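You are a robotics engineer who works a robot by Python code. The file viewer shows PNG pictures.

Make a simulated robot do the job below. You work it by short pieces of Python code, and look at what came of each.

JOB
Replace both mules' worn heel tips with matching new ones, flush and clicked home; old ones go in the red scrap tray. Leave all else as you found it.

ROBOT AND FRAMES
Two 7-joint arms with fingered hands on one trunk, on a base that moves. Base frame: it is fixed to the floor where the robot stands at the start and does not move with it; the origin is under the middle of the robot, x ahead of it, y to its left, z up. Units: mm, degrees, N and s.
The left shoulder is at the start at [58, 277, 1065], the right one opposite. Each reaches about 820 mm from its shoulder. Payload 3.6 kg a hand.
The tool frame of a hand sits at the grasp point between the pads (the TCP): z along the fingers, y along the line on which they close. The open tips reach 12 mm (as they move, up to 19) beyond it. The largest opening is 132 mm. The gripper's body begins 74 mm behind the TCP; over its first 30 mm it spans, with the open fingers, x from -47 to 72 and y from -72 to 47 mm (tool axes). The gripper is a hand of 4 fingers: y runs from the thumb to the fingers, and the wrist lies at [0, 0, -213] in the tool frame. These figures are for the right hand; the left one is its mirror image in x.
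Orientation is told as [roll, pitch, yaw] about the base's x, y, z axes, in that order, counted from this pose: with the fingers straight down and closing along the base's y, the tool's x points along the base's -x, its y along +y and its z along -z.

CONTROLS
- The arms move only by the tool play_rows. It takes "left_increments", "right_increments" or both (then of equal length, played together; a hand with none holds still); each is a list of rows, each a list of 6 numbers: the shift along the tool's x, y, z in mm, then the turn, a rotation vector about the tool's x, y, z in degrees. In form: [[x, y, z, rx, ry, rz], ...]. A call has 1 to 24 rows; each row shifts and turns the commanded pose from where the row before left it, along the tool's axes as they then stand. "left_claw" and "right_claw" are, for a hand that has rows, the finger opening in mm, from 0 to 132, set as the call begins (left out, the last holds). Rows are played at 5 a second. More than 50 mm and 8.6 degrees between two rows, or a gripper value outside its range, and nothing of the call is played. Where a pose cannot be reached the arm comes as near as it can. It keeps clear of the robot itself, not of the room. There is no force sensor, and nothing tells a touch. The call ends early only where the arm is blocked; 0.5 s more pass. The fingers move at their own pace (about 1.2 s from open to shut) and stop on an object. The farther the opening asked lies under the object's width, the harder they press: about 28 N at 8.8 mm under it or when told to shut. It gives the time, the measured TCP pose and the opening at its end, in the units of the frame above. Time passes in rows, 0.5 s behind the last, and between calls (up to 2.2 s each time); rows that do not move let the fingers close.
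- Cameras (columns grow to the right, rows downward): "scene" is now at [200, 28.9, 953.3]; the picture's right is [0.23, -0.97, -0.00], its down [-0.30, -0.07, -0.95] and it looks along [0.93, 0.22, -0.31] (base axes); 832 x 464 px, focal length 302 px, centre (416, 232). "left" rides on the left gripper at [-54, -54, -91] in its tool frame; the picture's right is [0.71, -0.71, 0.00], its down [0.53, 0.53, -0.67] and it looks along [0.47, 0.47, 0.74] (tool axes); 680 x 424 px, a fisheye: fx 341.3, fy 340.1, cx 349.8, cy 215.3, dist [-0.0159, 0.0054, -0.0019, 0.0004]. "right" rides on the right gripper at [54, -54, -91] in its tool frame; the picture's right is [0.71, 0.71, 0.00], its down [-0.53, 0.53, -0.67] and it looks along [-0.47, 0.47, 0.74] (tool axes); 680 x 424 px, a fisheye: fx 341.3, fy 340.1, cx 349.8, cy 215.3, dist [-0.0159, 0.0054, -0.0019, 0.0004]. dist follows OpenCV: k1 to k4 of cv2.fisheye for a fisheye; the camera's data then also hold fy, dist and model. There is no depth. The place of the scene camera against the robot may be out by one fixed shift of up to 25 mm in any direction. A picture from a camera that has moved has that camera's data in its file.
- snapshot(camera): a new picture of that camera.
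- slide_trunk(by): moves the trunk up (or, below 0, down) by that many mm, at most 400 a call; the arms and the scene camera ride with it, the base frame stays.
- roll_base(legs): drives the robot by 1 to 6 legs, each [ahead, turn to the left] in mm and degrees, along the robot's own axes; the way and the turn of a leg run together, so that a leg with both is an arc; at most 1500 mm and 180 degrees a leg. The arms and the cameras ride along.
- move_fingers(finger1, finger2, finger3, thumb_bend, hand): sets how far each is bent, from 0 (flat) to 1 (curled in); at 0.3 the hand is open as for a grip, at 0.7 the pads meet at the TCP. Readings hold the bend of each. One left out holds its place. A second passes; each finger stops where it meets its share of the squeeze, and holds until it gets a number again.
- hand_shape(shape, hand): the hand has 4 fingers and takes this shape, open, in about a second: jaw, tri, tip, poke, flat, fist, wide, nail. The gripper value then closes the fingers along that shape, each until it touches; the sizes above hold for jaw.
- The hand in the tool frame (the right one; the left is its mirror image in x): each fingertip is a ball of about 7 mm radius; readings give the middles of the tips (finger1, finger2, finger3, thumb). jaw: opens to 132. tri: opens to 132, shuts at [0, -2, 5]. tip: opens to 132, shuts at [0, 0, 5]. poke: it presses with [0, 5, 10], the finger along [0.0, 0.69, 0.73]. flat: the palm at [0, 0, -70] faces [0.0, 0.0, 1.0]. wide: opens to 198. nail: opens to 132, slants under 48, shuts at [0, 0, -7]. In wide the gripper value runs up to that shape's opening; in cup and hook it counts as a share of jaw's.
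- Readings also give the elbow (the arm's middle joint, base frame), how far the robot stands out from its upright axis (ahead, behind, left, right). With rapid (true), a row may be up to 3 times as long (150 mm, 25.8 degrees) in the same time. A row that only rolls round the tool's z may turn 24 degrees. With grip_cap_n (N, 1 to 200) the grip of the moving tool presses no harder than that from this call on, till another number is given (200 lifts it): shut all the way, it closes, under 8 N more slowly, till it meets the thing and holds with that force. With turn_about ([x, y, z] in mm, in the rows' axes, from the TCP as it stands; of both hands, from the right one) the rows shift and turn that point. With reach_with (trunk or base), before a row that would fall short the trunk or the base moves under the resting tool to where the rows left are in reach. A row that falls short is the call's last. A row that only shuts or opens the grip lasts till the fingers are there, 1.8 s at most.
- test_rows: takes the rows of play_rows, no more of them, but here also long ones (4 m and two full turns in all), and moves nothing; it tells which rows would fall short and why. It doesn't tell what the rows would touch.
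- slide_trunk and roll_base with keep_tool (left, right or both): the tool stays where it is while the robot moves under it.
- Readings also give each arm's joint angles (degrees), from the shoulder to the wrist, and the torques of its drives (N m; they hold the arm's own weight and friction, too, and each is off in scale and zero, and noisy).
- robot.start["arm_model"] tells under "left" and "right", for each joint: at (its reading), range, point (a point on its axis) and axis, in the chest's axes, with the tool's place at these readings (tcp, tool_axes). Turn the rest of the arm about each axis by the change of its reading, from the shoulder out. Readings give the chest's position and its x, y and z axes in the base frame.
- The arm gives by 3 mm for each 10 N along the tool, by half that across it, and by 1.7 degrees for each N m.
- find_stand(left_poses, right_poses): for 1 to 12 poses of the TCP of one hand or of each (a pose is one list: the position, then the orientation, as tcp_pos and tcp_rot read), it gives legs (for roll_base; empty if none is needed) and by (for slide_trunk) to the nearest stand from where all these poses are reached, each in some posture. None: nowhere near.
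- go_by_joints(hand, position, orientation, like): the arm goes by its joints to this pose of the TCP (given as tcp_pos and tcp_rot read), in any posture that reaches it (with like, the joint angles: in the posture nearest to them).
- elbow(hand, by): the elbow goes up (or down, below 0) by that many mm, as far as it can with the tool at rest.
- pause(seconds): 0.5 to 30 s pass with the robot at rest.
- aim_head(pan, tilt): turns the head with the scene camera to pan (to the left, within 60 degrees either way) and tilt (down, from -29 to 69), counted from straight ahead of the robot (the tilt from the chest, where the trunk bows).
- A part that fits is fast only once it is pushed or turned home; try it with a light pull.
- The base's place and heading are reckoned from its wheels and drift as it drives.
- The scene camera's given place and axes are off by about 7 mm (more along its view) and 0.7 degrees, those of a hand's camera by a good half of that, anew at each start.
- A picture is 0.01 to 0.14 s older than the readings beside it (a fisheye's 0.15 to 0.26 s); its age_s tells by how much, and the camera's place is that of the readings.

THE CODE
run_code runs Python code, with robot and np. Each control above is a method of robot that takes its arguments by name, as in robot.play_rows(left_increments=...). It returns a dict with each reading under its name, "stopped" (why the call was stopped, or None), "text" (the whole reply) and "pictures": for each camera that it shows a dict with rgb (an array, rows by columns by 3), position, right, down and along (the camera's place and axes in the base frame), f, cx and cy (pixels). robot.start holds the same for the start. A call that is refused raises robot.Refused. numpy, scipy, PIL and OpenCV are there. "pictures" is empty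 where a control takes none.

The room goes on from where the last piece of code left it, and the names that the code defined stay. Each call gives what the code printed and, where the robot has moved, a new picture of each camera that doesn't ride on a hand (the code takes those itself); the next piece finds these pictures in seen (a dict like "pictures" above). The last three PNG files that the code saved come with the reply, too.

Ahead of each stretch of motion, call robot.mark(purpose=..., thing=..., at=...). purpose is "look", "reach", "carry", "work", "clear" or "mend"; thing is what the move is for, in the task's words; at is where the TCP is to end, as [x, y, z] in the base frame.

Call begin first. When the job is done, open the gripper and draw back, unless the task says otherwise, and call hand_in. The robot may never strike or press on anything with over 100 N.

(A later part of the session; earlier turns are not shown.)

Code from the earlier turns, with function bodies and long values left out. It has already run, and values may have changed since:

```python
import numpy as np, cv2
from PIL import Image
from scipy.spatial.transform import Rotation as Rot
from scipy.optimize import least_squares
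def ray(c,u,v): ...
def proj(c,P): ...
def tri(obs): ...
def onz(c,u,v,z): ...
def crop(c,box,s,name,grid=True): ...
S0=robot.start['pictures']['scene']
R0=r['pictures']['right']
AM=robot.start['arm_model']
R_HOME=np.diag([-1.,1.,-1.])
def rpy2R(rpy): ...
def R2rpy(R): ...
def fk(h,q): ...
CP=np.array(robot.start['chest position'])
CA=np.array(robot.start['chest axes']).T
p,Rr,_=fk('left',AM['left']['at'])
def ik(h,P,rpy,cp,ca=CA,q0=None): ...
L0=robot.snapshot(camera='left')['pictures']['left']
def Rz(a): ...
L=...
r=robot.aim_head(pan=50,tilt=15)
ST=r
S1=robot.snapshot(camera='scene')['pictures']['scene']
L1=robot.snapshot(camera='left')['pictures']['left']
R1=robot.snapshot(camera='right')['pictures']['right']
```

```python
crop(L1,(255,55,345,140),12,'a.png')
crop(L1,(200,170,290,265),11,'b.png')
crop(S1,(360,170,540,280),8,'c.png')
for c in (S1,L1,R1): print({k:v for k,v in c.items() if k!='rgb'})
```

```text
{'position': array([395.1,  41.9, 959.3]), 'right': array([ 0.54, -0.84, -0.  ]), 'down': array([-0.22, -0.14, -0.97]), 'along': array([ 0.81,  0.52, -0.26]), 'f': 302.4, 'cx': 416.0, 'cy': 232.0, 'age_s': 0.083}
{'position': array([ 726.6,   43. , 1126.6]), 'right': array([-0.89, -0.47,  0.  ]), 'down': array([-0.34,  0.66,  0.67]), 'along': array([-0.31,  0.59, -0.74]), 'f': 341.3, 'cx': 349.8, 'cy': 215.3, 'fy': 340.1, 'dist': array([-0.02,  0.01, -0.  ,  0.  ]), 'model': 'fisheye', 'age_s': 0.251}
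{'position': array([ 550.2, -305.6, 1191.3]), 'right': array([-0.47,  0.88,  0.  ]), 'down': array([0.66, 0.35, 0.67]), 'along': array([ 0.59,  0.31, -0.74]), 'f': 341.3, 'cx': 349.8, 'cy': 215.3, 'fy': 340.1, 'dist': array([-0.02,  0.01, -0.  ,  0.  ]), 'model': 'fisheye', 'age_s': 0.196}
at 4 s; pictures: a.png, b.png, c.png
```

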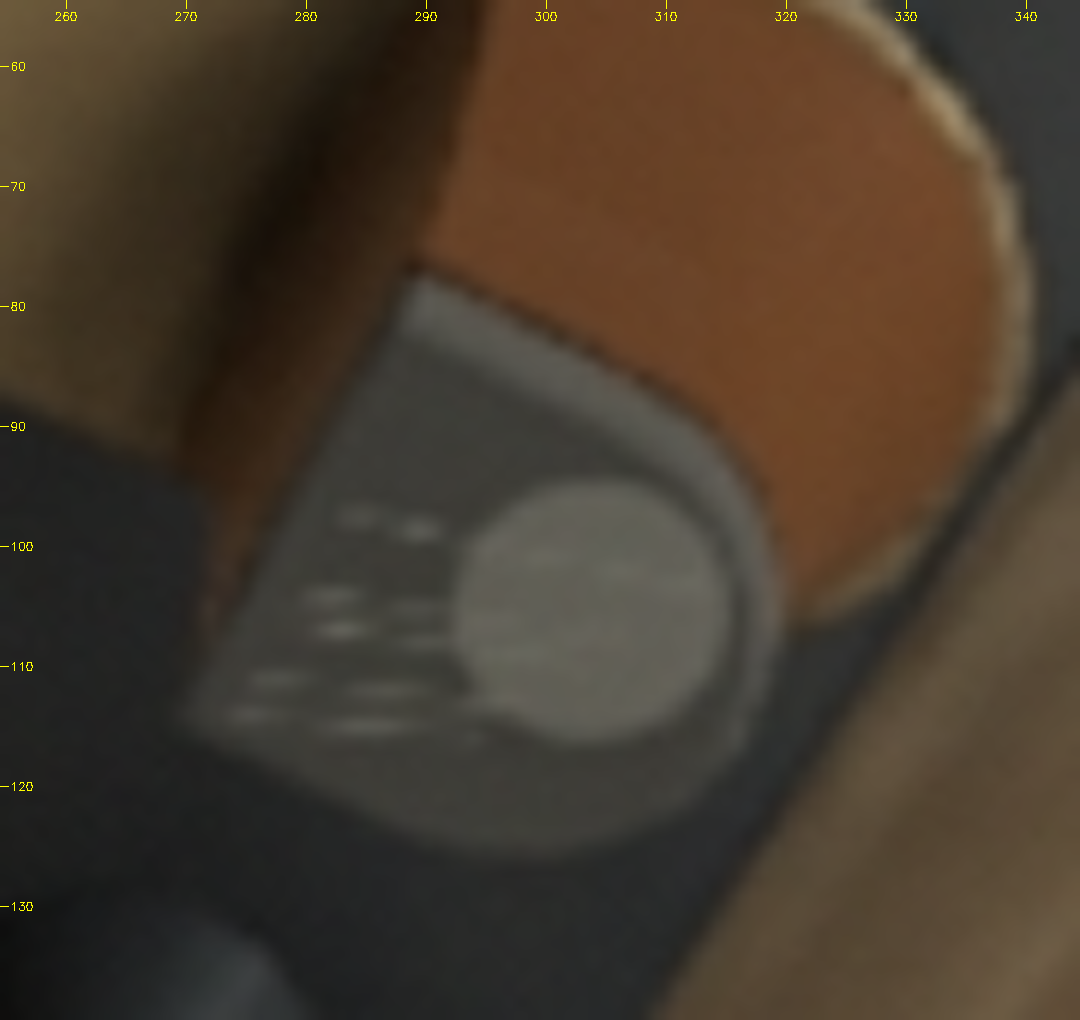

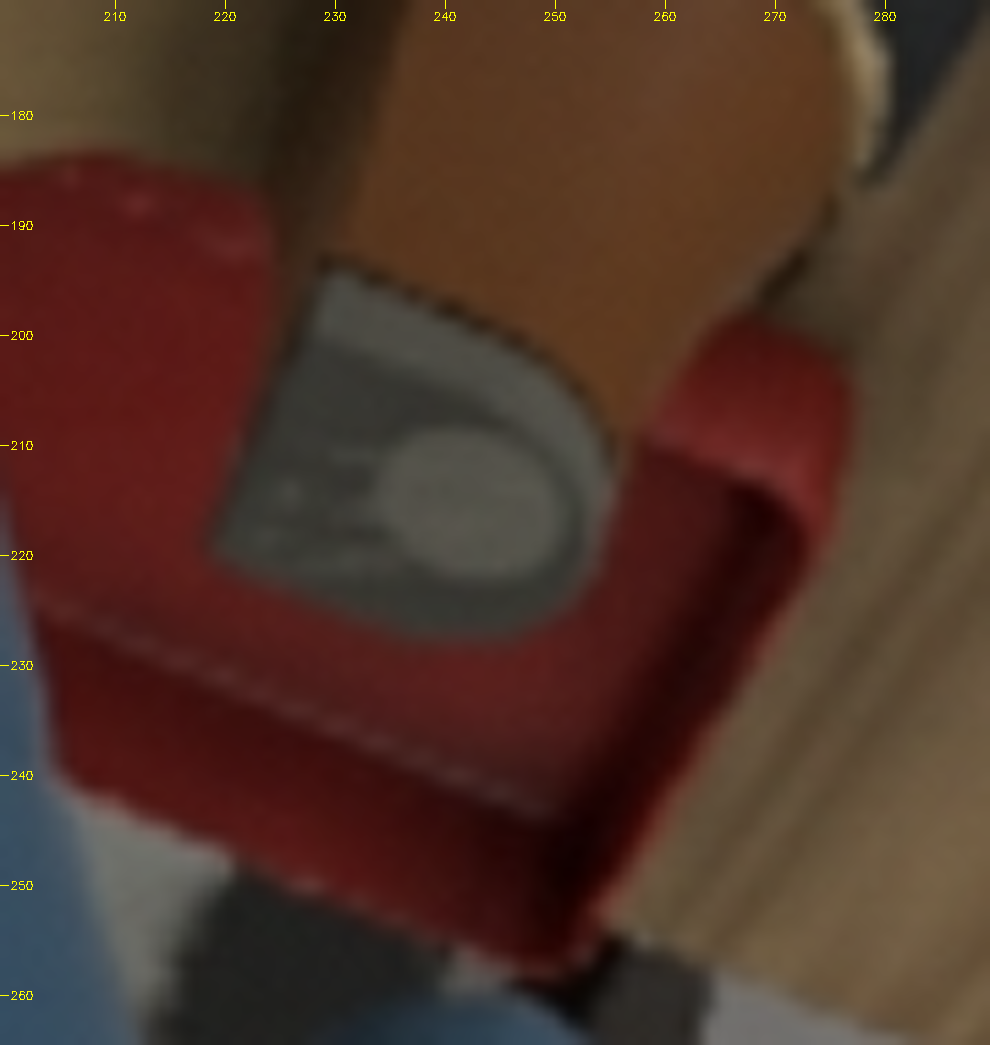

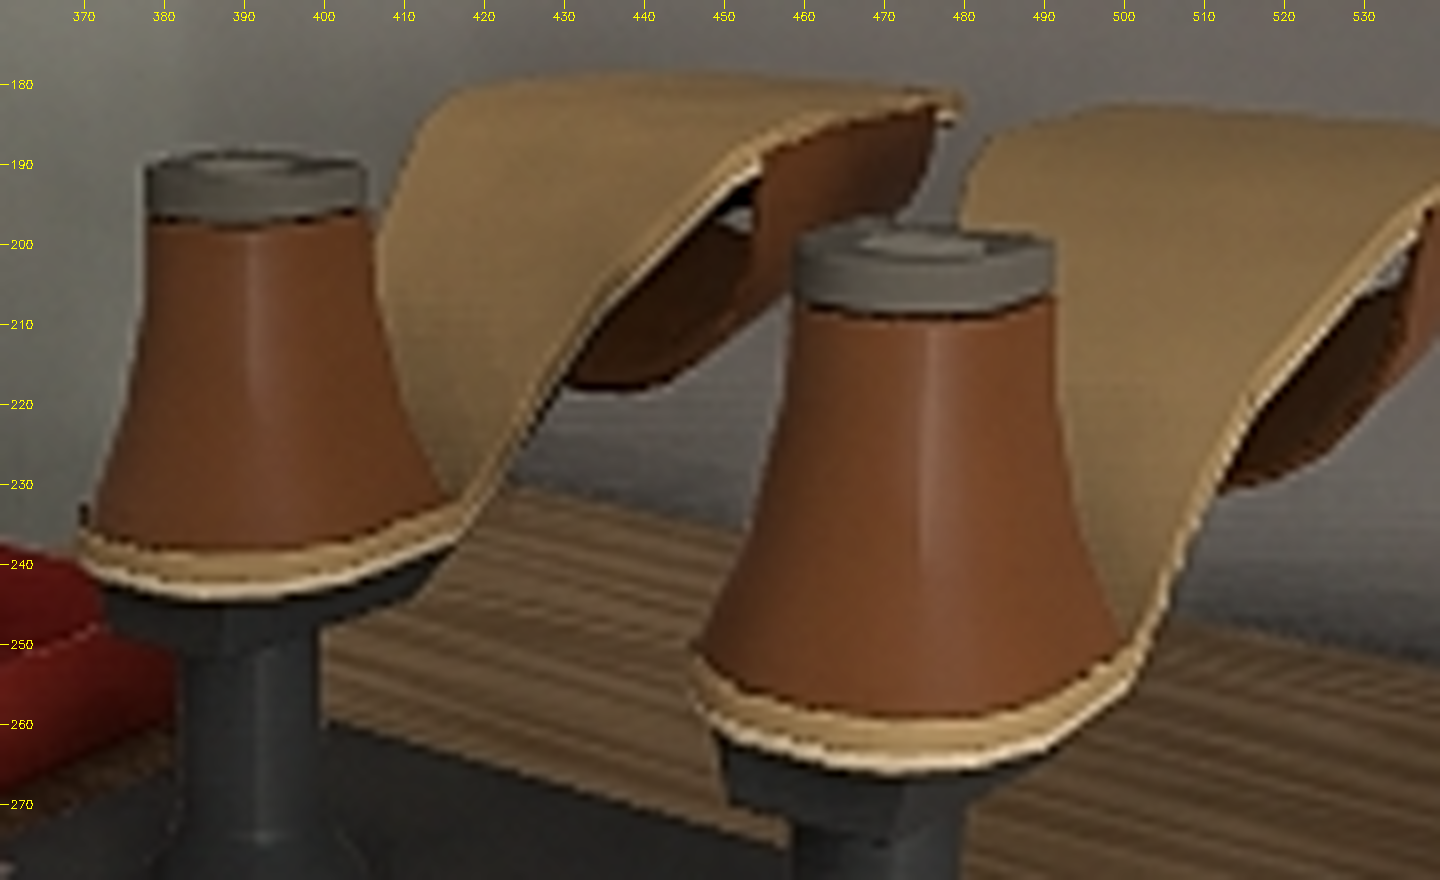

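```python
crop(S1,(540,245,710,375),8,'a.png')
crop(R1,(340,155,495,290),8,'b.png')
crop(S1,(275,225,540,350),5,'c.png')
```

```text
at 4 s; pictures: a.png, b.png, c.png
```

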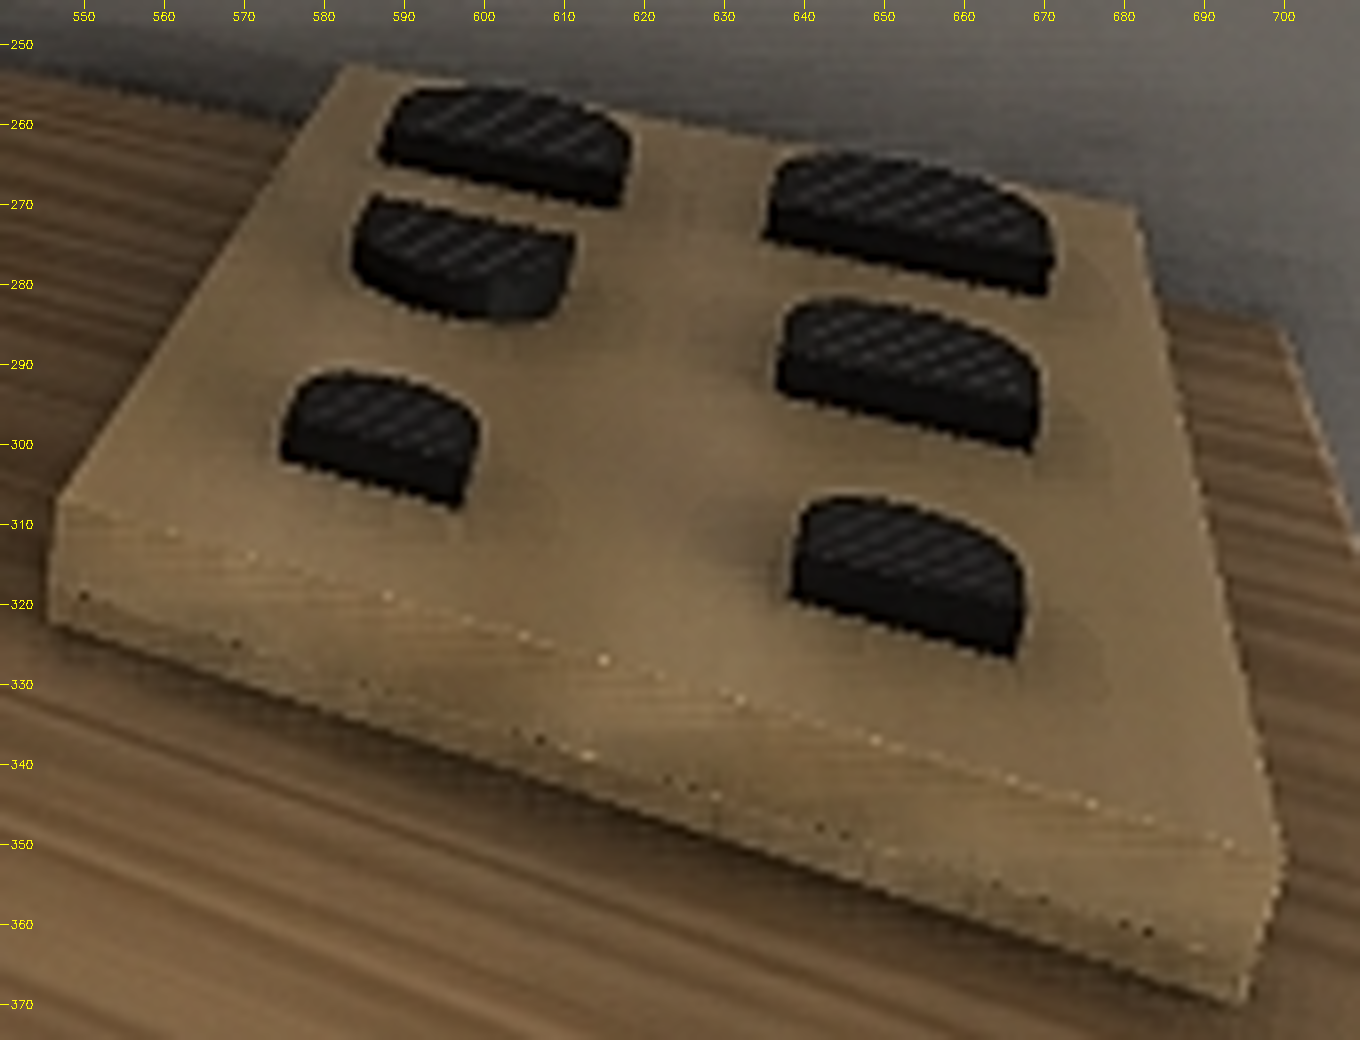

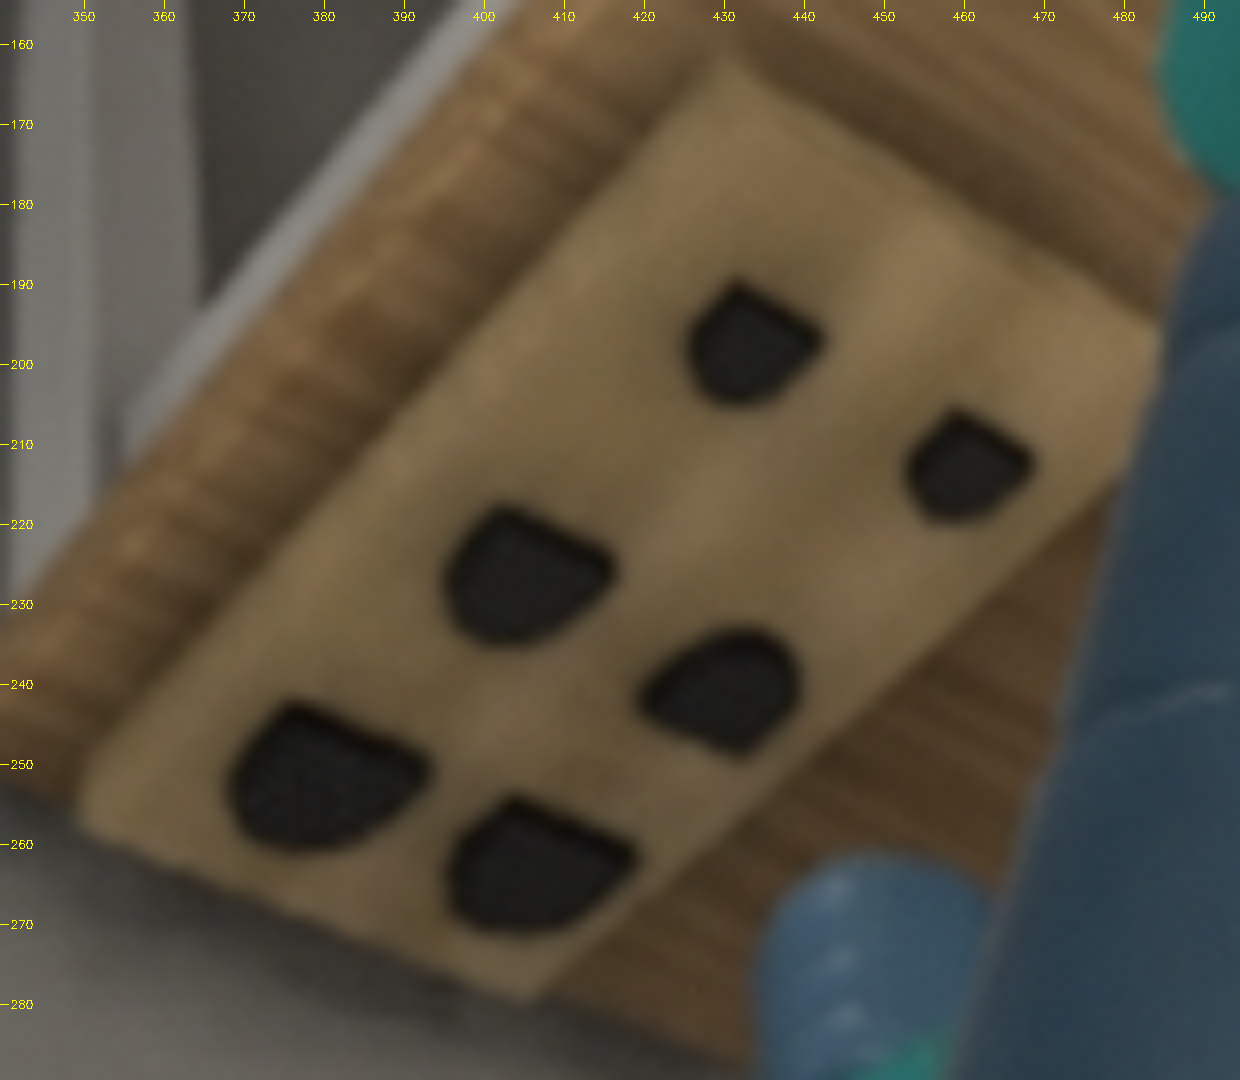

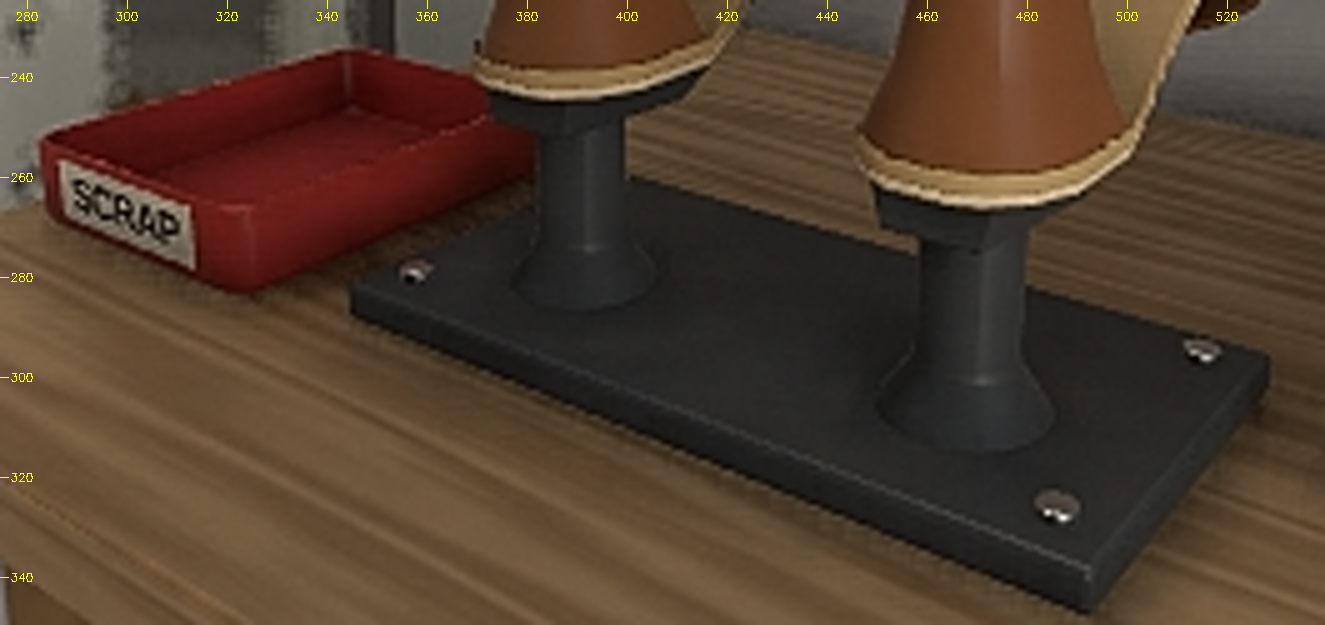

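```python
def pose(r,h='left'): return np.array(r[h+'_tcp_pos']), rpy2R(r[h+'_tcp_rot'])
def tipsW(r,h='left'):
    p,R=pose(r,h); return p+np.array(r[h+'_fingertips'])@R.T
T=tipsW(ST); print(T); print(proj(S1,T)); print(proj(L1,T)); print(proj(R1,T)); print(proj(R1,tipsW(ST,'right')))
crop(S1,(430,0,640,95),7,'a.png')
crop(L1,(120,10,600,330),3,'b.png')
crop(R1,(520,270,670,400),8,'c.png')
```

```text
[[ 760.48   90.09 1032.07]
 [ 711.91  182.23 1031.6 ]
 [ 620.86  134.47 1032.33]
 [ 668.54   42.51 1032.5 ]]
[[573.09  74.74]
 [467.9   77.45]
 [479.08  42.49]
 [635.58  37.09]]
[[178.14  70.75]
 [242.7  282.96]
 [454.83 283.98]
 [519.4   72.59]]
[[544.49 345.24]
 [600.83 333.51]
 [641.14 290.51]
 [584.05 300.32]]
[[519.49  66.65]
 [456.81 279.13]
 [245.58 278.41]
 [183.25  61.61]]
at 4 s; pictures: a.png, b.png, c.png
```

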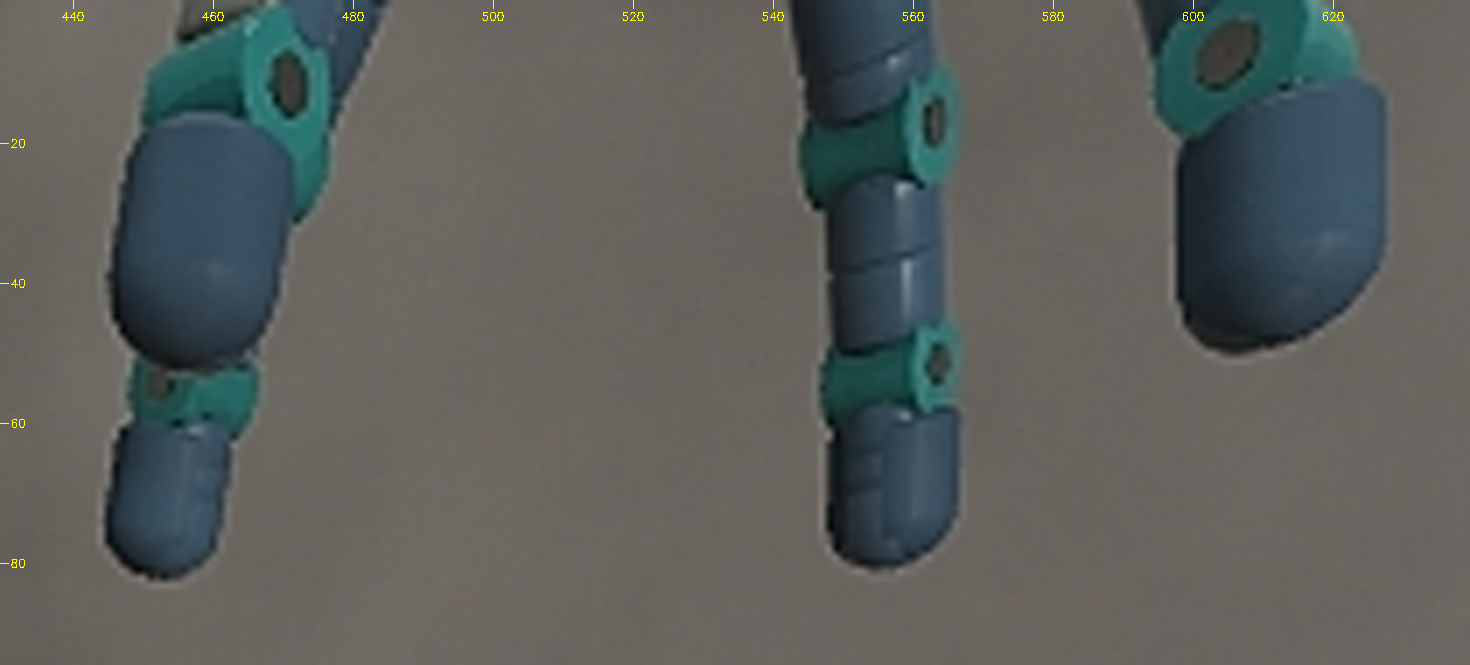

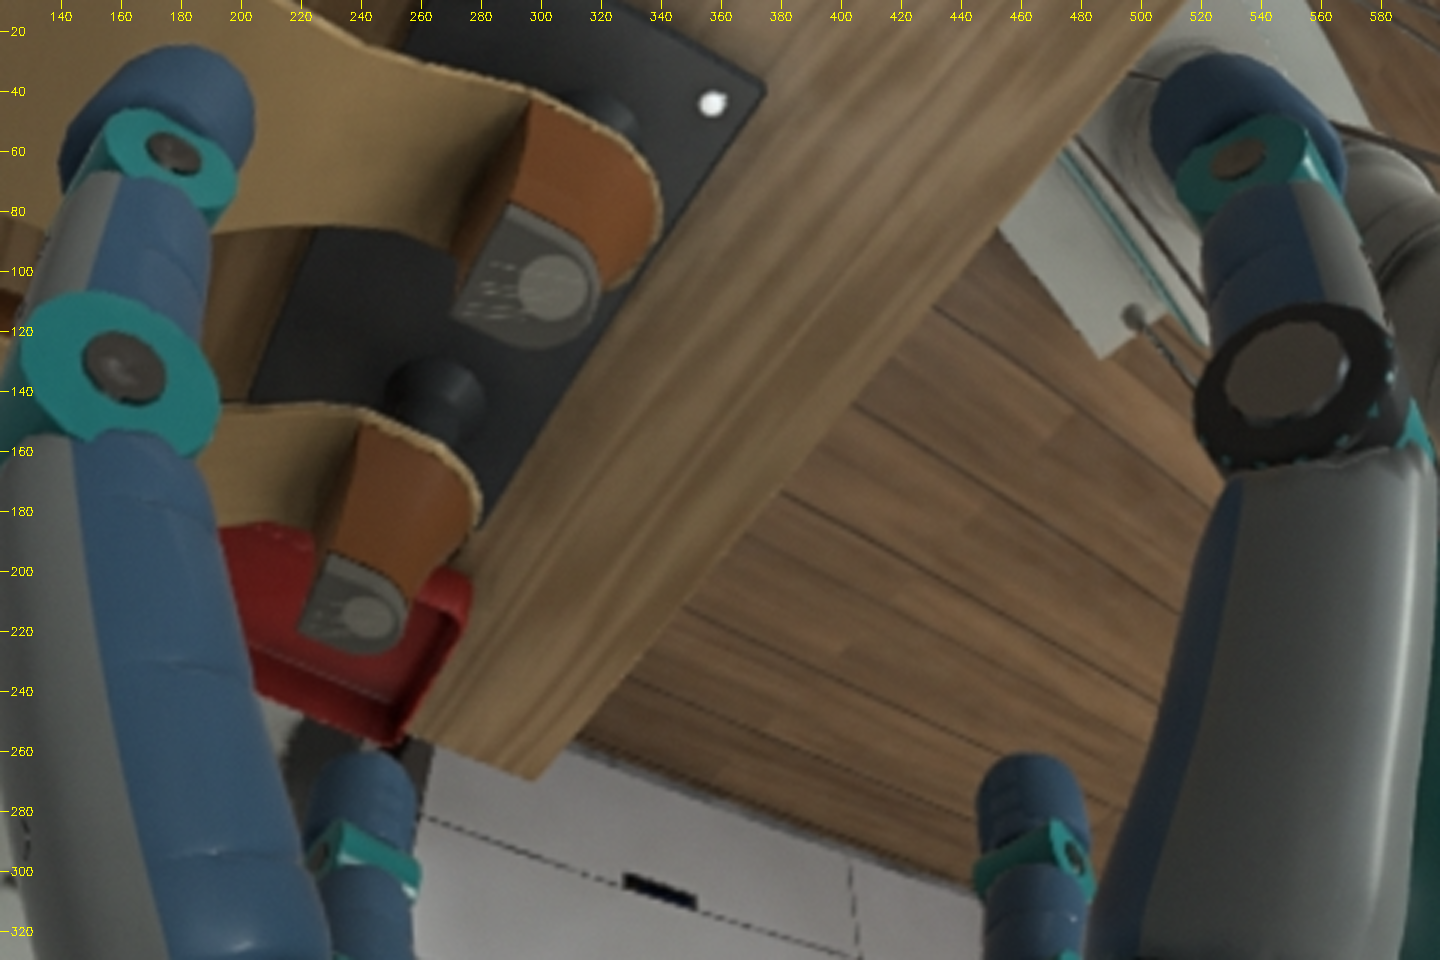

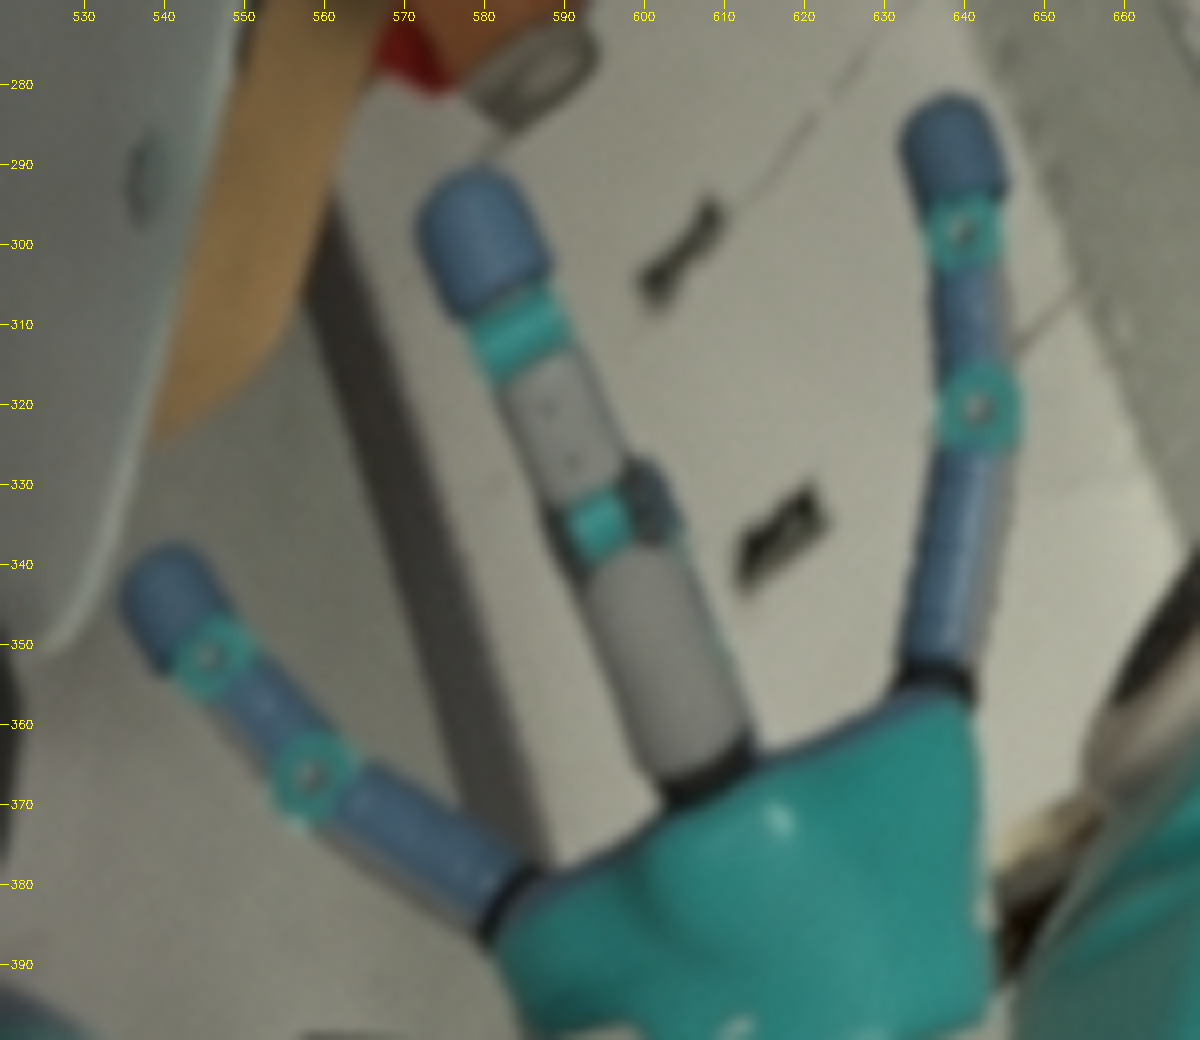

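```python
CAMS={'S0':(S0,'s',0),'R0':(R0,'r',0),'S1':(S1,'s',1),'L1':(L1,'l',1),'R1':(R1,'r',1)}
OBS={'scrFR':{'S0':(424.7,240.8),'R0':(361.3,227),'S1':(486,325.7),'L1':(357,44.2)},
'scrBR':{'S0':(437,226.3),'R0':(323.5,250.8),'S1':(515,294.5),'L1':(280.3,3.3)},
'scrFL':{'S0':(324,229.7),'R0':(422.2,279.2),'S1':(357.5,279)},
'plFR':{'S0':(430,246),'R0':(362,216.5),'S1':(493.3,339.5),'L1':(375,39.5)},
'patchR':{'L1':(303.7,105.4),'S1':(474.7,199.8),'R0':(363.7,304.7)},
'patchL':{'L1':(242,215.2),'S1':(390.3,189.8),'R0':(405.7,331.3),'R1':(589.5,278.5)},
'cornR':{'L1':(287.3,82),'S1':(491.5,200),'S0':(420.3,161.8)},
'cornL':{'L1':(226.8,200),'S1':(405.3,190.3),'S0':(356.3,159.3)},
'tblFL':{'S0':(200,249),'S1':(221,285),'L1':(298.5,269.5),'R1':(639,219)},
'tFR':{'S0':(512.3,222.3),'R0':(257.5,218.8),'S1':(653.3,313.5),'R1':(433.3,198.7)},
'tFL':{'S0':(479,219.5),'R0':(284.5,238),'S1':(587.3,296.5),'R1':(460.2,213.5)},
'tMR':{'S0':(513,212.5),'R0':(233,238.5),'S1':(653.3,288.5),'R1':(405.3,227.7)},
'tML':{'S0':(484,210),'R0':(256.5,257),'S1':(597.5,274.3),'R1':(430,241.8)},
'tBR':{'S0':(513.7,205),'S1':(653.5,270),'R1':(379.5,252.7)},
'tBL':{'S0':(486.5,203),'S1':(603,260.3),'R1':(406.3,263.6)},
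'blkBR':{'S0':(529,205.5),'S1':(681.5,270.5),'R1':(349,258)},
'blkBL':{'S0':(474.5,201.5),'S1':(582.5,252.5),'R1':(406,280)},
}
KNOWN=[('S1',T[0],(555.5,73.5),1.5),('S1',T[1],(452.7,74.5),1.5),('S1',T[2],(456.5,40.5),2),('S1',T[3],(610,38),2.5),
('R1',T[0],(541,343.5),1.5),('R1',T[3],(579.3,298),1.5),('R1',T[2],(638,288),1.5),('L1',T[1],(241,278),3),('L1',T[2],(461.5,278),3)]
def corr(c,d,drift=None):
    M=np.array([c['right'],c['down'],c['along']]).T
    U,_,Vt=np.linalg.svd(M); M=U@Vt
    p=np.array(c['position'])+M@d[:3]; M=M@Rot.from_rotvec(np.radians(d[3:6])).as_matrix()
    if drift is not None:
        p=Rz(drift[2])@p+[drift[0],drift[1],0]; M=Rz(drift[2])@M
    o=dict(c); o.update(position=p,right=M[:,0],down=M[:,1],along=M[:,2]); return o
def bundle():
    names=list(OBS); X0=np.array([tri([(CAMS[k][0],*uv) for k,uv in OBS[n].items()])[0] for n in names])
    def cams(x):
        D={'s':x[0:6],'l':x[6:12],'r':x[12:18]}; out={}
        for k,(c,t,st) in CAMS.items():
            cc=c
            if t=='s':
                cc=dict(c); cc['position']=np.array(c['position'])+(Rz(-17.3) if st else np.eye(3))@x[21:24]
            out[k]=corr(cc,D[t],x[18:21] if st==0 else None)
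        return out
    pri=np.r_[[4,4,6,.5,.5,.5],[2.5,2.5,3,.3,.3,.3]*2,[5,5,.6],[14,14,14]]
    def f(x):
        C=cams(x); X=x[24:].reshape(-1,3); res=[x[:24]/pri]
        for n,P in zip(names,X):
            for k,uv in OBS[n].items(): res.append((proj(C[k],P)[0]-uv)/0.6)
        for k,P,uv,s in KNOWN: res.append((proj(C[k],P)[0]-uv)/s)
        return np.concatenate(res)
    s=least_squares(f,np.r_[np.zeros(24),X0.ravel()],loss='soft_l1')
    return s,cams(s.x),dict(zip(names,s.x[24:].reshape(-1,3)))
s,C,X=bundle()
print(s.x[:24].reshape(-1,3), np.sqrt(np.mean(s.fun**2)))
for n in X: print(n,X[n],[ (k,(proj(C[k],X[n])[0]-uv).round(1).tolist()) for k,uv in OBS[n].items()])
for k,P,uv,_ in KNOWN: print(k,proj(C[k],P)[0]-uv)
```

```text
[[ 7.87  0.86 -5.37]
 [-0.59 -0.25 -0.49]
 [-0.82  3.13  1.84]
 [ 0.04  0.03 -0.08]
 [ 4.69  1.55 -5.4 ]
 [-0.12 -0.24  0.01]
 [-1.17 -1.26  0.28]
 [ 6.79 -7.42 -1.23]] 0.6120724339474433
scrFR [680.2  115.52 773.56] [('S0', [-0.1, -0.1]), ('R0', [-0.0, 0.6]), ('S1', [-0.0, 0.2]), ('L1', [0.1, -0.1])]
scrBR [769.9  109.51 773.77] [('S0', [0.3, -0.4]), ('R0', [0.3, -0.4]), ('S1', [0.2, 0.1]), ('L1', [-0.2, 0.2])]
scrFL [694.52 316.65 771.72] [('S0', [-0.2, 0.1]), ('R0', [0.2, 0.0]), ('S1', [0.3, -0.0])]
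plFR [666.   102.49 770.11] [('S0', [0.3, 0.2]), ('R0', [0.0, 1.6]), ('S1', [-0.3, 0.1]), ('L1', [0.1, -0.2])]
patchR [708.95 147.62 903.17] [('L1', [-0.1, 0.4]), ('S1', [0.8, 0.1]), ('R0', [0.0, -0.2])]
patchL [718.29 271.46 902.92] [('L1', [0.1, 0.3]), ('S1', [0.5, 0.3]), ('R0', [1.0, 0.1]), ('R1', [-1.3, 0.2])]
cornR [726.82 136.02 901.85] [('L1', [0.0, -0.2]), ('S1', [-0.2, -0.1]), ('S0', [-0.2, -0.1])]
cornL [736.56 260.9  901.7 ] [('L1', [0.0, -0.2]), ('S1', [-0.2, -0.2]), ('S0', [-0.1, -0.0])]
tblFL [588.59 497.57 755.47] [('S0', [-0.1, -0.7]), ('S1', [-0.1, 0.2]), ('L1', [-0.1, -0.1]), ('R1', [-0.3, -0.2])]
tFR [779.25 -32.59 789.1 ] [('S0', [0.1, 0.3]), ('R0', [-0.8, -0.3]), ('S1', [-0.2, -0.5]), ('R1', [0.3, -0.2])]
tFL [783.7   29.61 788.37] [('S0', [0.1, 0.4]), ('R0', [-0.3, 0.2]), ('S1', [0.1, 0.1]), ('R1', [0.5, 0.2])]
tMR [852.55 -37.52 789.76] [('S0', [0.1, 0.4]), ('R0', [-0.6, -0.1]), ('S1', [-0.2, -0.4]), ('R1', [0.2, -0.3])]
tML [862.82  23.3  789.26] [('S0', [-0.1, 0.0]), ('R0', [0.0, 0.1]), ('S1', [0.2, 0.4]), ('R1', [0.2, 0.3])]
tBR [927.71 -43.14 789.37] [('S0', [0.2, 0.2]), ('S1', [-0.1, -0.1]), ('R1', [0.0, 0.0])]
tBL [932.52  19.59 788.94] [('S0', [0.0, 0.3]), ('S1', [0.2, 0.1]), ('R1', [0.2, 0.4])]
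blkBR [973.55 -81.55 781.41] [('S0', [-0.1, -0.3]), ('S1', [-0.1, -0.0]), ('R1', [-0.2, -0.3])]
blkBL [980.6   51.79 781.78] [('S0', [-0.5, -0.3]), ('S1', [-0.0, -0.2]), ('R1', [-0.3, -0.8])]
S1 [ 0.57 -1.  ]
S1 [0.02 0.02]
S1 [-0.72  0.03]
S1 [-2.1 -1.8]
R1 [ 0.06 -0.77]
R1 [ 0.32 -0.2 ]
R1 [-0.44  0.48]
L1 [ 1.63 -0.5 ]
L1 [-3.91  0.66]
at 4 s; pictures: none, as the robot has not moved
```

```python
def topview(c,cx,cy,z,half=30,s=10,gain=1.0,grid=10):
    n=int(2*half*s); g=(np.arange(n)+.5)/s-half
    XX=cx-g[:,None]+0*g[None,:]; YY=cy-g[None,:]+0*g[:,None]   # up=+x, left=+y
    uv=proj(c,np.c_[XX.ravel(),YY.ravel(),np.full(n*n,z)]).astype(np.float32)
    im=cv2.remap(c['rgb'],uv[:,0].reshape(n,n),uv[:,1].reshape(n,n),cv2.INTER_CUBIC)
    im=np.clip(255*(im/255.)**(1/gain),0,255).astype(np.uint8)
    for x in range(int(np.ceil((cx-half)/grid)*grid),int(cx+half),grid):
        Y=int((cx+half-x)*s); cv2.line(im,(0,Y),(10,Y),(255,255,0),1); cv2.putText(im,str(x),(12,Y+4),0,.4,(255,255,0),1)
    for y in range(int(np.ceil((cy-half)/grid)*grid),int(cy+half),grid):
        Xp=int((cy+half-y)*s); cv2.line(im,(Xp,0),(Xp,10),(255,255,0),1); cv2.putText(im,str(y),(Xp-12,22),0,.4,(255,255,0),1)
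    return im
def save(im,n): Image.fromarray(im).save(n)
save(np.hstack([topview(C['L1'],722,275,902.5,gain=1.4),topview(C['L1'],713,152,902.5,gain=1.4)]),'a.png')
save(np.hstack([topview(C['R1'],860,-7,789.3,half=110,s=3.5,gain=1.4,grid=20),topview(C['S1'],860,-7,789.3,half=110,s=3.5,gain=1.4,grid=20)]),'b.png')
save(np.hstack([topview(C['R0'],860,-7,789.3,half=110,s=3.5,gain=1.4,grid=20),topview(C['L1'],810,210,900,half=140,s=2.75,gain=1.2,grid=20)]),'c.png')
```

```text
at 4 s; pictures: a.png, b.png, c.png
```

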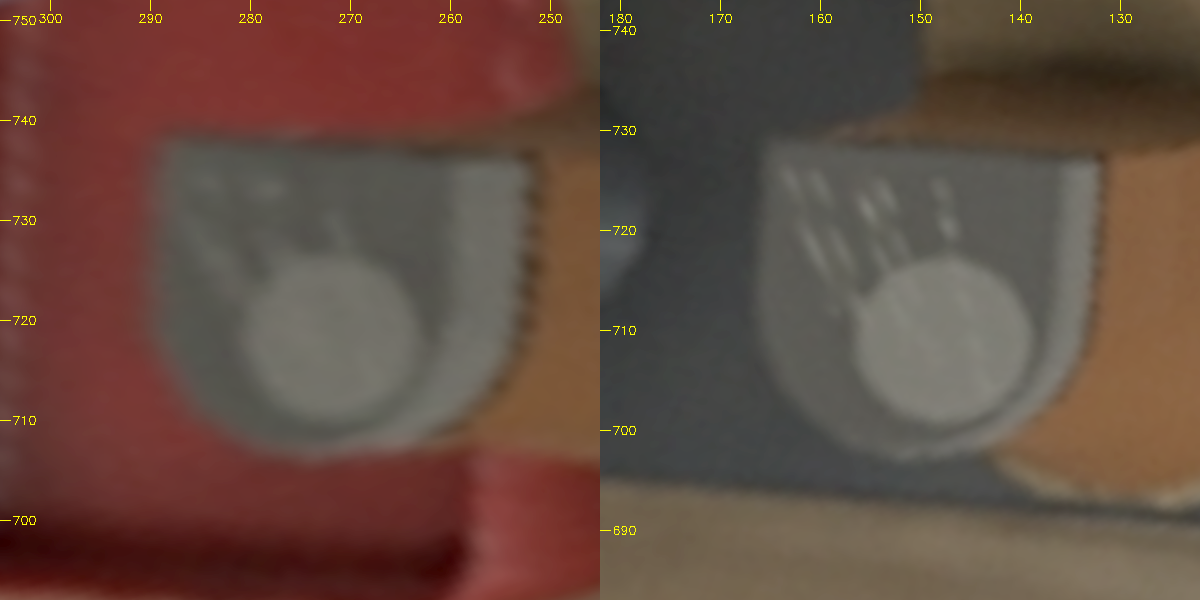

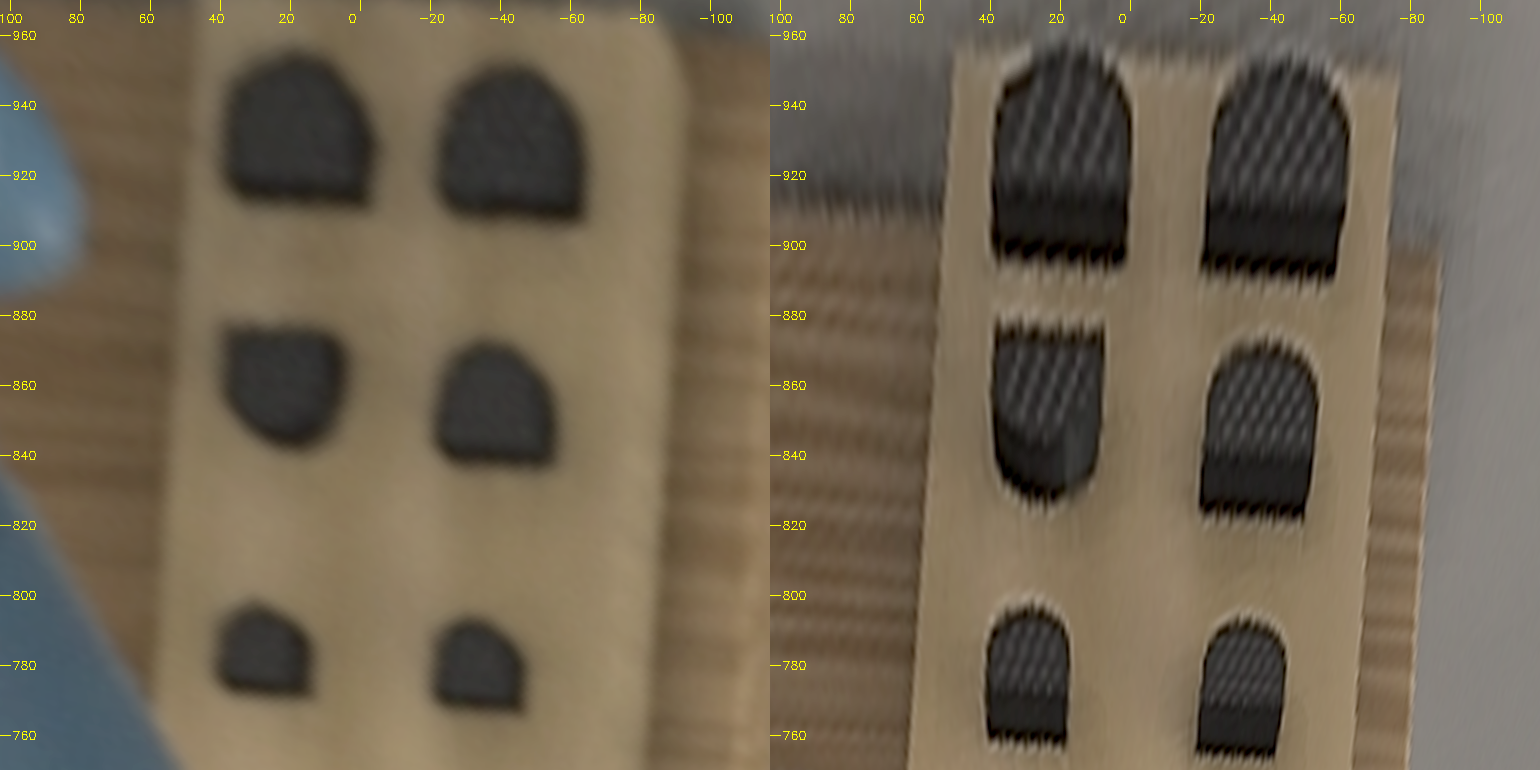

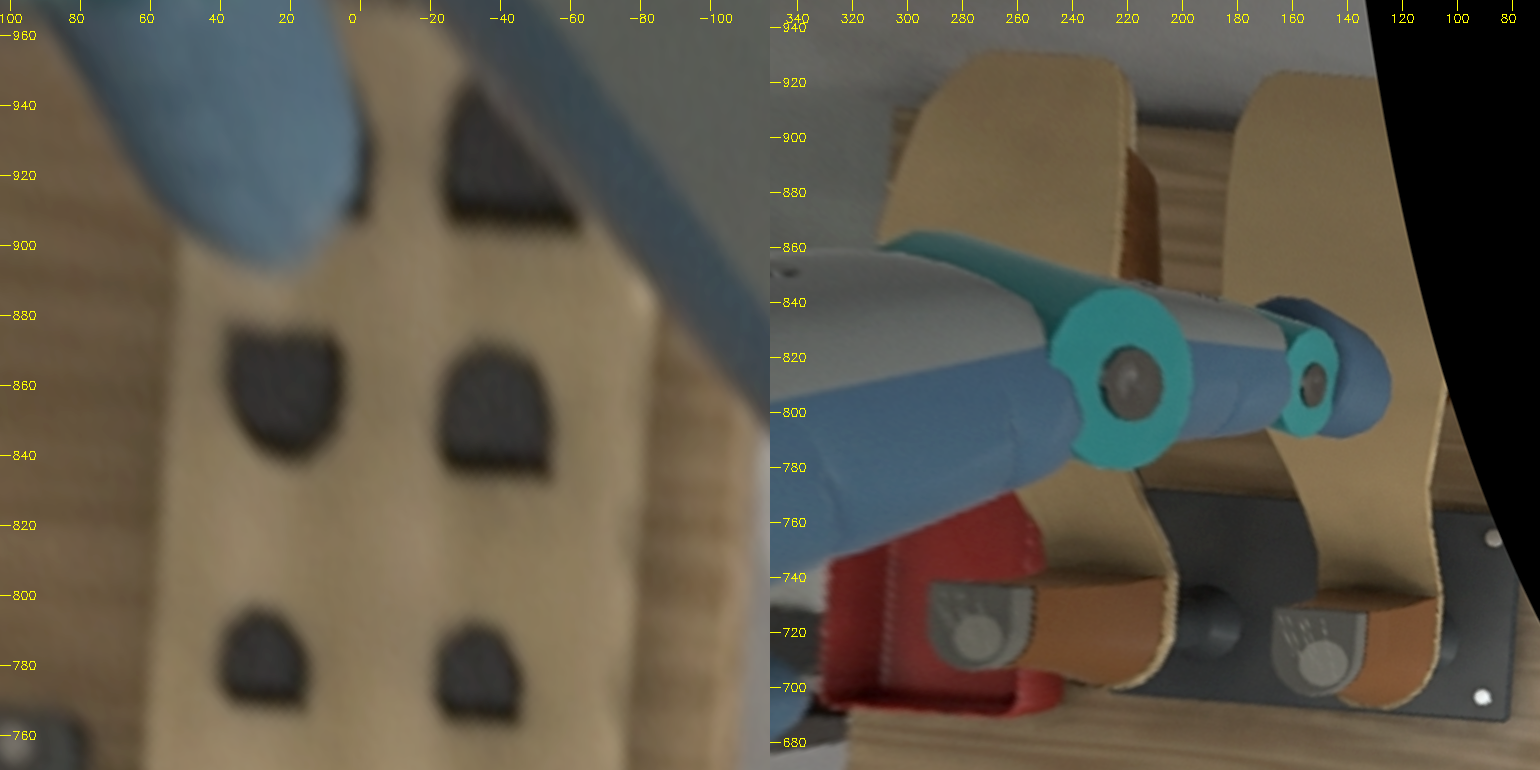

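```python
from scipy.spatial.transform import Slerp
from scipy.interpolate import CubicSpline, PchipInterpolator
CMD=[*pose(ST)]
LOG={}
def rows_from(poses,start=None):
    p,R=start or CMD; rows=[]
    for P,Rn in poses:
        rows.append([float(v) for v in np.r_[R.T@(P-p),np.degrees(Rot.from_matrix(R.T@Rn).as_rotvec())]]); p,R=P,Rn
    return rows
def path(wps,step=40,astep=8.0,n=None,ease=True):
    # wps: list of (pos, yaw[,roll,pitch]); smooth curve from the commanded pose
    r0=R2rpy(CMD[1]); Y=[np.r_[CMD[0],r0]]
    y0=r0[2]+360*round((YAW[0]-r0[2])/360); Y[0][5]=y0
    for w in wps: Y.append(np.r_[w[0],w[2] if len(w)>2 else 0,w[3] if len(w)>3 else 0,w[1]])
    Y=np.array(Y,float); d=np.diff(Y,axis=0)
    seg=np.maximum(np.maximum(np.linalg.norm(d[:,:3],axis=1)/step,np.linalg.norm(d[:,3:],axis=1)/astep),1e-3)
    t=np.r_[0,np.cumsum(seg)]; f=PchipInterpolator(t,Y)
    N=n or max(1,int(np.ceil(t[-1])))
    while True:
        w=np.ones(N)
        if ease and N>=4: w[0]=w[-1]=0.5
        Q=f(np.cumsum(w)/w.sum()*t[-1]); dd=np.diff(np.vstack([Y[0],Q]),axis=0)
        if n or (np.linalg.norm(dd[:,:3],axis=1).max()<=min(49,step*1.15) and np.linalg.norm(dd[:,3:],axis=1).max()<=8.5): break
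        N+=1
    return [(q[:3],rpy2R(q[3:])) for q in Q],Y[-1,5]
YAW=[-17.4]
def show(r):
    p,R=pose(r)
    print('t',r['clock'],'stopped',r['stopped'],'tcp',p,r['left_tcp_rot'],'meas-cmd',p-CMD[0],np.degrees(Rot.from_matrix(R@CMD[1].T).as_rotvec()),'open',r['left_opening'])
    print(' tips',r['left_fingertips'],'bend',r['left_bend']); print(' q',r['left_joint angles'],'tau',r['left_joint torques'],'chest',r['chest position'],'base',r['robot x, y, heading'])
def go(wps,claw=None,hold=0,test=False,**kw):
    pk={k:kw.pop(k) for k in ('step','astep','n','ease') if k in kw}
    ps,yaw=path(wps,**pk); rows=rows_from(ps)+[[0.]*6]*hold
    if test: print(len(rows),robot.test_rows(left_increments=rows)['text']); return ps
    if claw is not None: kw['left_claw']=claw
    for i in range(0,len(rows),24):
        r=robot.play_rows(left_increments=rows[i:i+24],**kw)
        if r['stopped']: print('STOPPED',r['text']); break
    CMD[0],CMD[1]=ps[-1]; YAW[0]=yaw; show(r); LOG['last']=r
    return r
def grip(claw,nrows=1,**kw):
    r=robot.play_rows(left_increments=[[0.]*6]*nrows,left_claw=claw,**kw); show(r); LOG['last']=r; return r
PIC={}
def snap(name):
    for cam,t in (('left','L'),('scene','S'),('right','R')):
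        PIC[t+name]=robot.snapshot(camera=cam)['pictures'][cam]
    PIC['r'+name]=LOG['last']
BX=s.x.copy()
def cl(c): return corr(c,BX[6:12])
def cs(c):
    cc=dict(c); cc['position']=np.array(c['position'])+Rz(-17.3)@BX[21:24]; return corr(cc,BX[0:6])
HR=np.array([712.7,151.3,902.3]); HL=np.array([722,275.3,902.3]); HY=-4.0
go([(HR+[0,0,50],HY)],test=True,step=25)
robot.mark(purpose='reach',thing='worn heel tip of the right mule',at=[712.7,151.3,907])
r=go([(HR+[-3,-6,95],HY-3),(HR+[0,0,45],HY)],claw=56,step=25)
print(r['text'])
snap('2'); crop(PIC['L2'],(0,0,680,424),2,'l.png',False)
```

```text
5 every row is in reach
left fingertips at the last pose, as now bent (base frame): [[785.0, 147.0, 948.0], [717.0, 224.0, 948.0], [640.0, 156.0, 948.0], [708.0, 79.0, 948.0]]
t 6.5 stopped None tcp [713.9 151.3 949. ] [-0.1, -0.1, -3.8] meas-cmd [1.2 0.  1.7] [-0.11 -0.09  0.2 ] open 55.7
 tips [[-34.3, -0.6, 5.2], [-0.1, 34.6, 5.2], [33.8, 0.0, 5.0], [0.0, -34.1, 5.2]] bend [0.54, 0.54, 0.54, 0.53]
 q [83.5, 74.7, -58.8, 111.7, -77.3, 98.4, -19.5] tau [7.83, 5.17, 4.33, 0.72, -0.23, 0.09, -0.15] chest [230.9, -6.8, 1047.5] base [217.3, -4.7, -17.2]
clock: 6.5
left_tcp_pos: [713.9, 151.3, 949.0]
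left_tcp_rot: [-0.1, -0.1, -3.8]
left_opening: 55.7
left_shape: jaw
left_bend: [0.54, 0.54, 0.54, 0.53]
left_fingertips: [[-34.3, -0.6, 5.2], [-0.1, 34.6, 5.2], [33.8, 0.0, 5.0], [0.0, -34.1, 5.2]]
left_joint angles: [83.5, 74.7, -58.8, 111.7, -77.3, 98.4, -19.5]
left_joint torques: [7.83, 5.17, 4.33, 0.72, -0.23, 0.09, -0.15]
left_elbow: [608.9, 416.8, 1116.5]
right_tcp_pos: [618.0, -268.4, 1101.5]
right_tcp_rot: [0.0, 0.1, -17.2]
right_opening: 132.0
right_shape: jaw
right_bend: [0.3, 0.3, 0.3, 0.3]
right_fingertips: [[71.9, 0.2, 5.4], [-0.8, 71.8, 4.5], [-72.0, 0.1, 4.8], [0.7, -73.3, 5.0]]
right_joint angles: [108.1, 44.4, -56.5, 80.9, 107.3, -115.3, -23.2]
right_joint torques: [12.67, 4.12, 4.88, -0.21, -0.02, 0.03, 0.26]
right_elbow: [429.3, -445.3, 1184.7]
left joints allow a turn about the tool's z of: [150.0, -190.0]
trunk travel left (down, up): [-325.0, 351.0]
robot x, y, heading: [217.3, -4.7, -17.2]
stands out: [544.0, 260.0, 583.0, 432.0]
chest position: [230.9, -6.8, 1047.5]
chest axes: [[0.9522, -0.2949, -0.0792], [0.2959, 0.9552, 0.0], [0.0757, -0.0234, 0.9969]]
head pan, tilt: [50.1, 15.1]
at 7 s; pictures: scene, l.png
```

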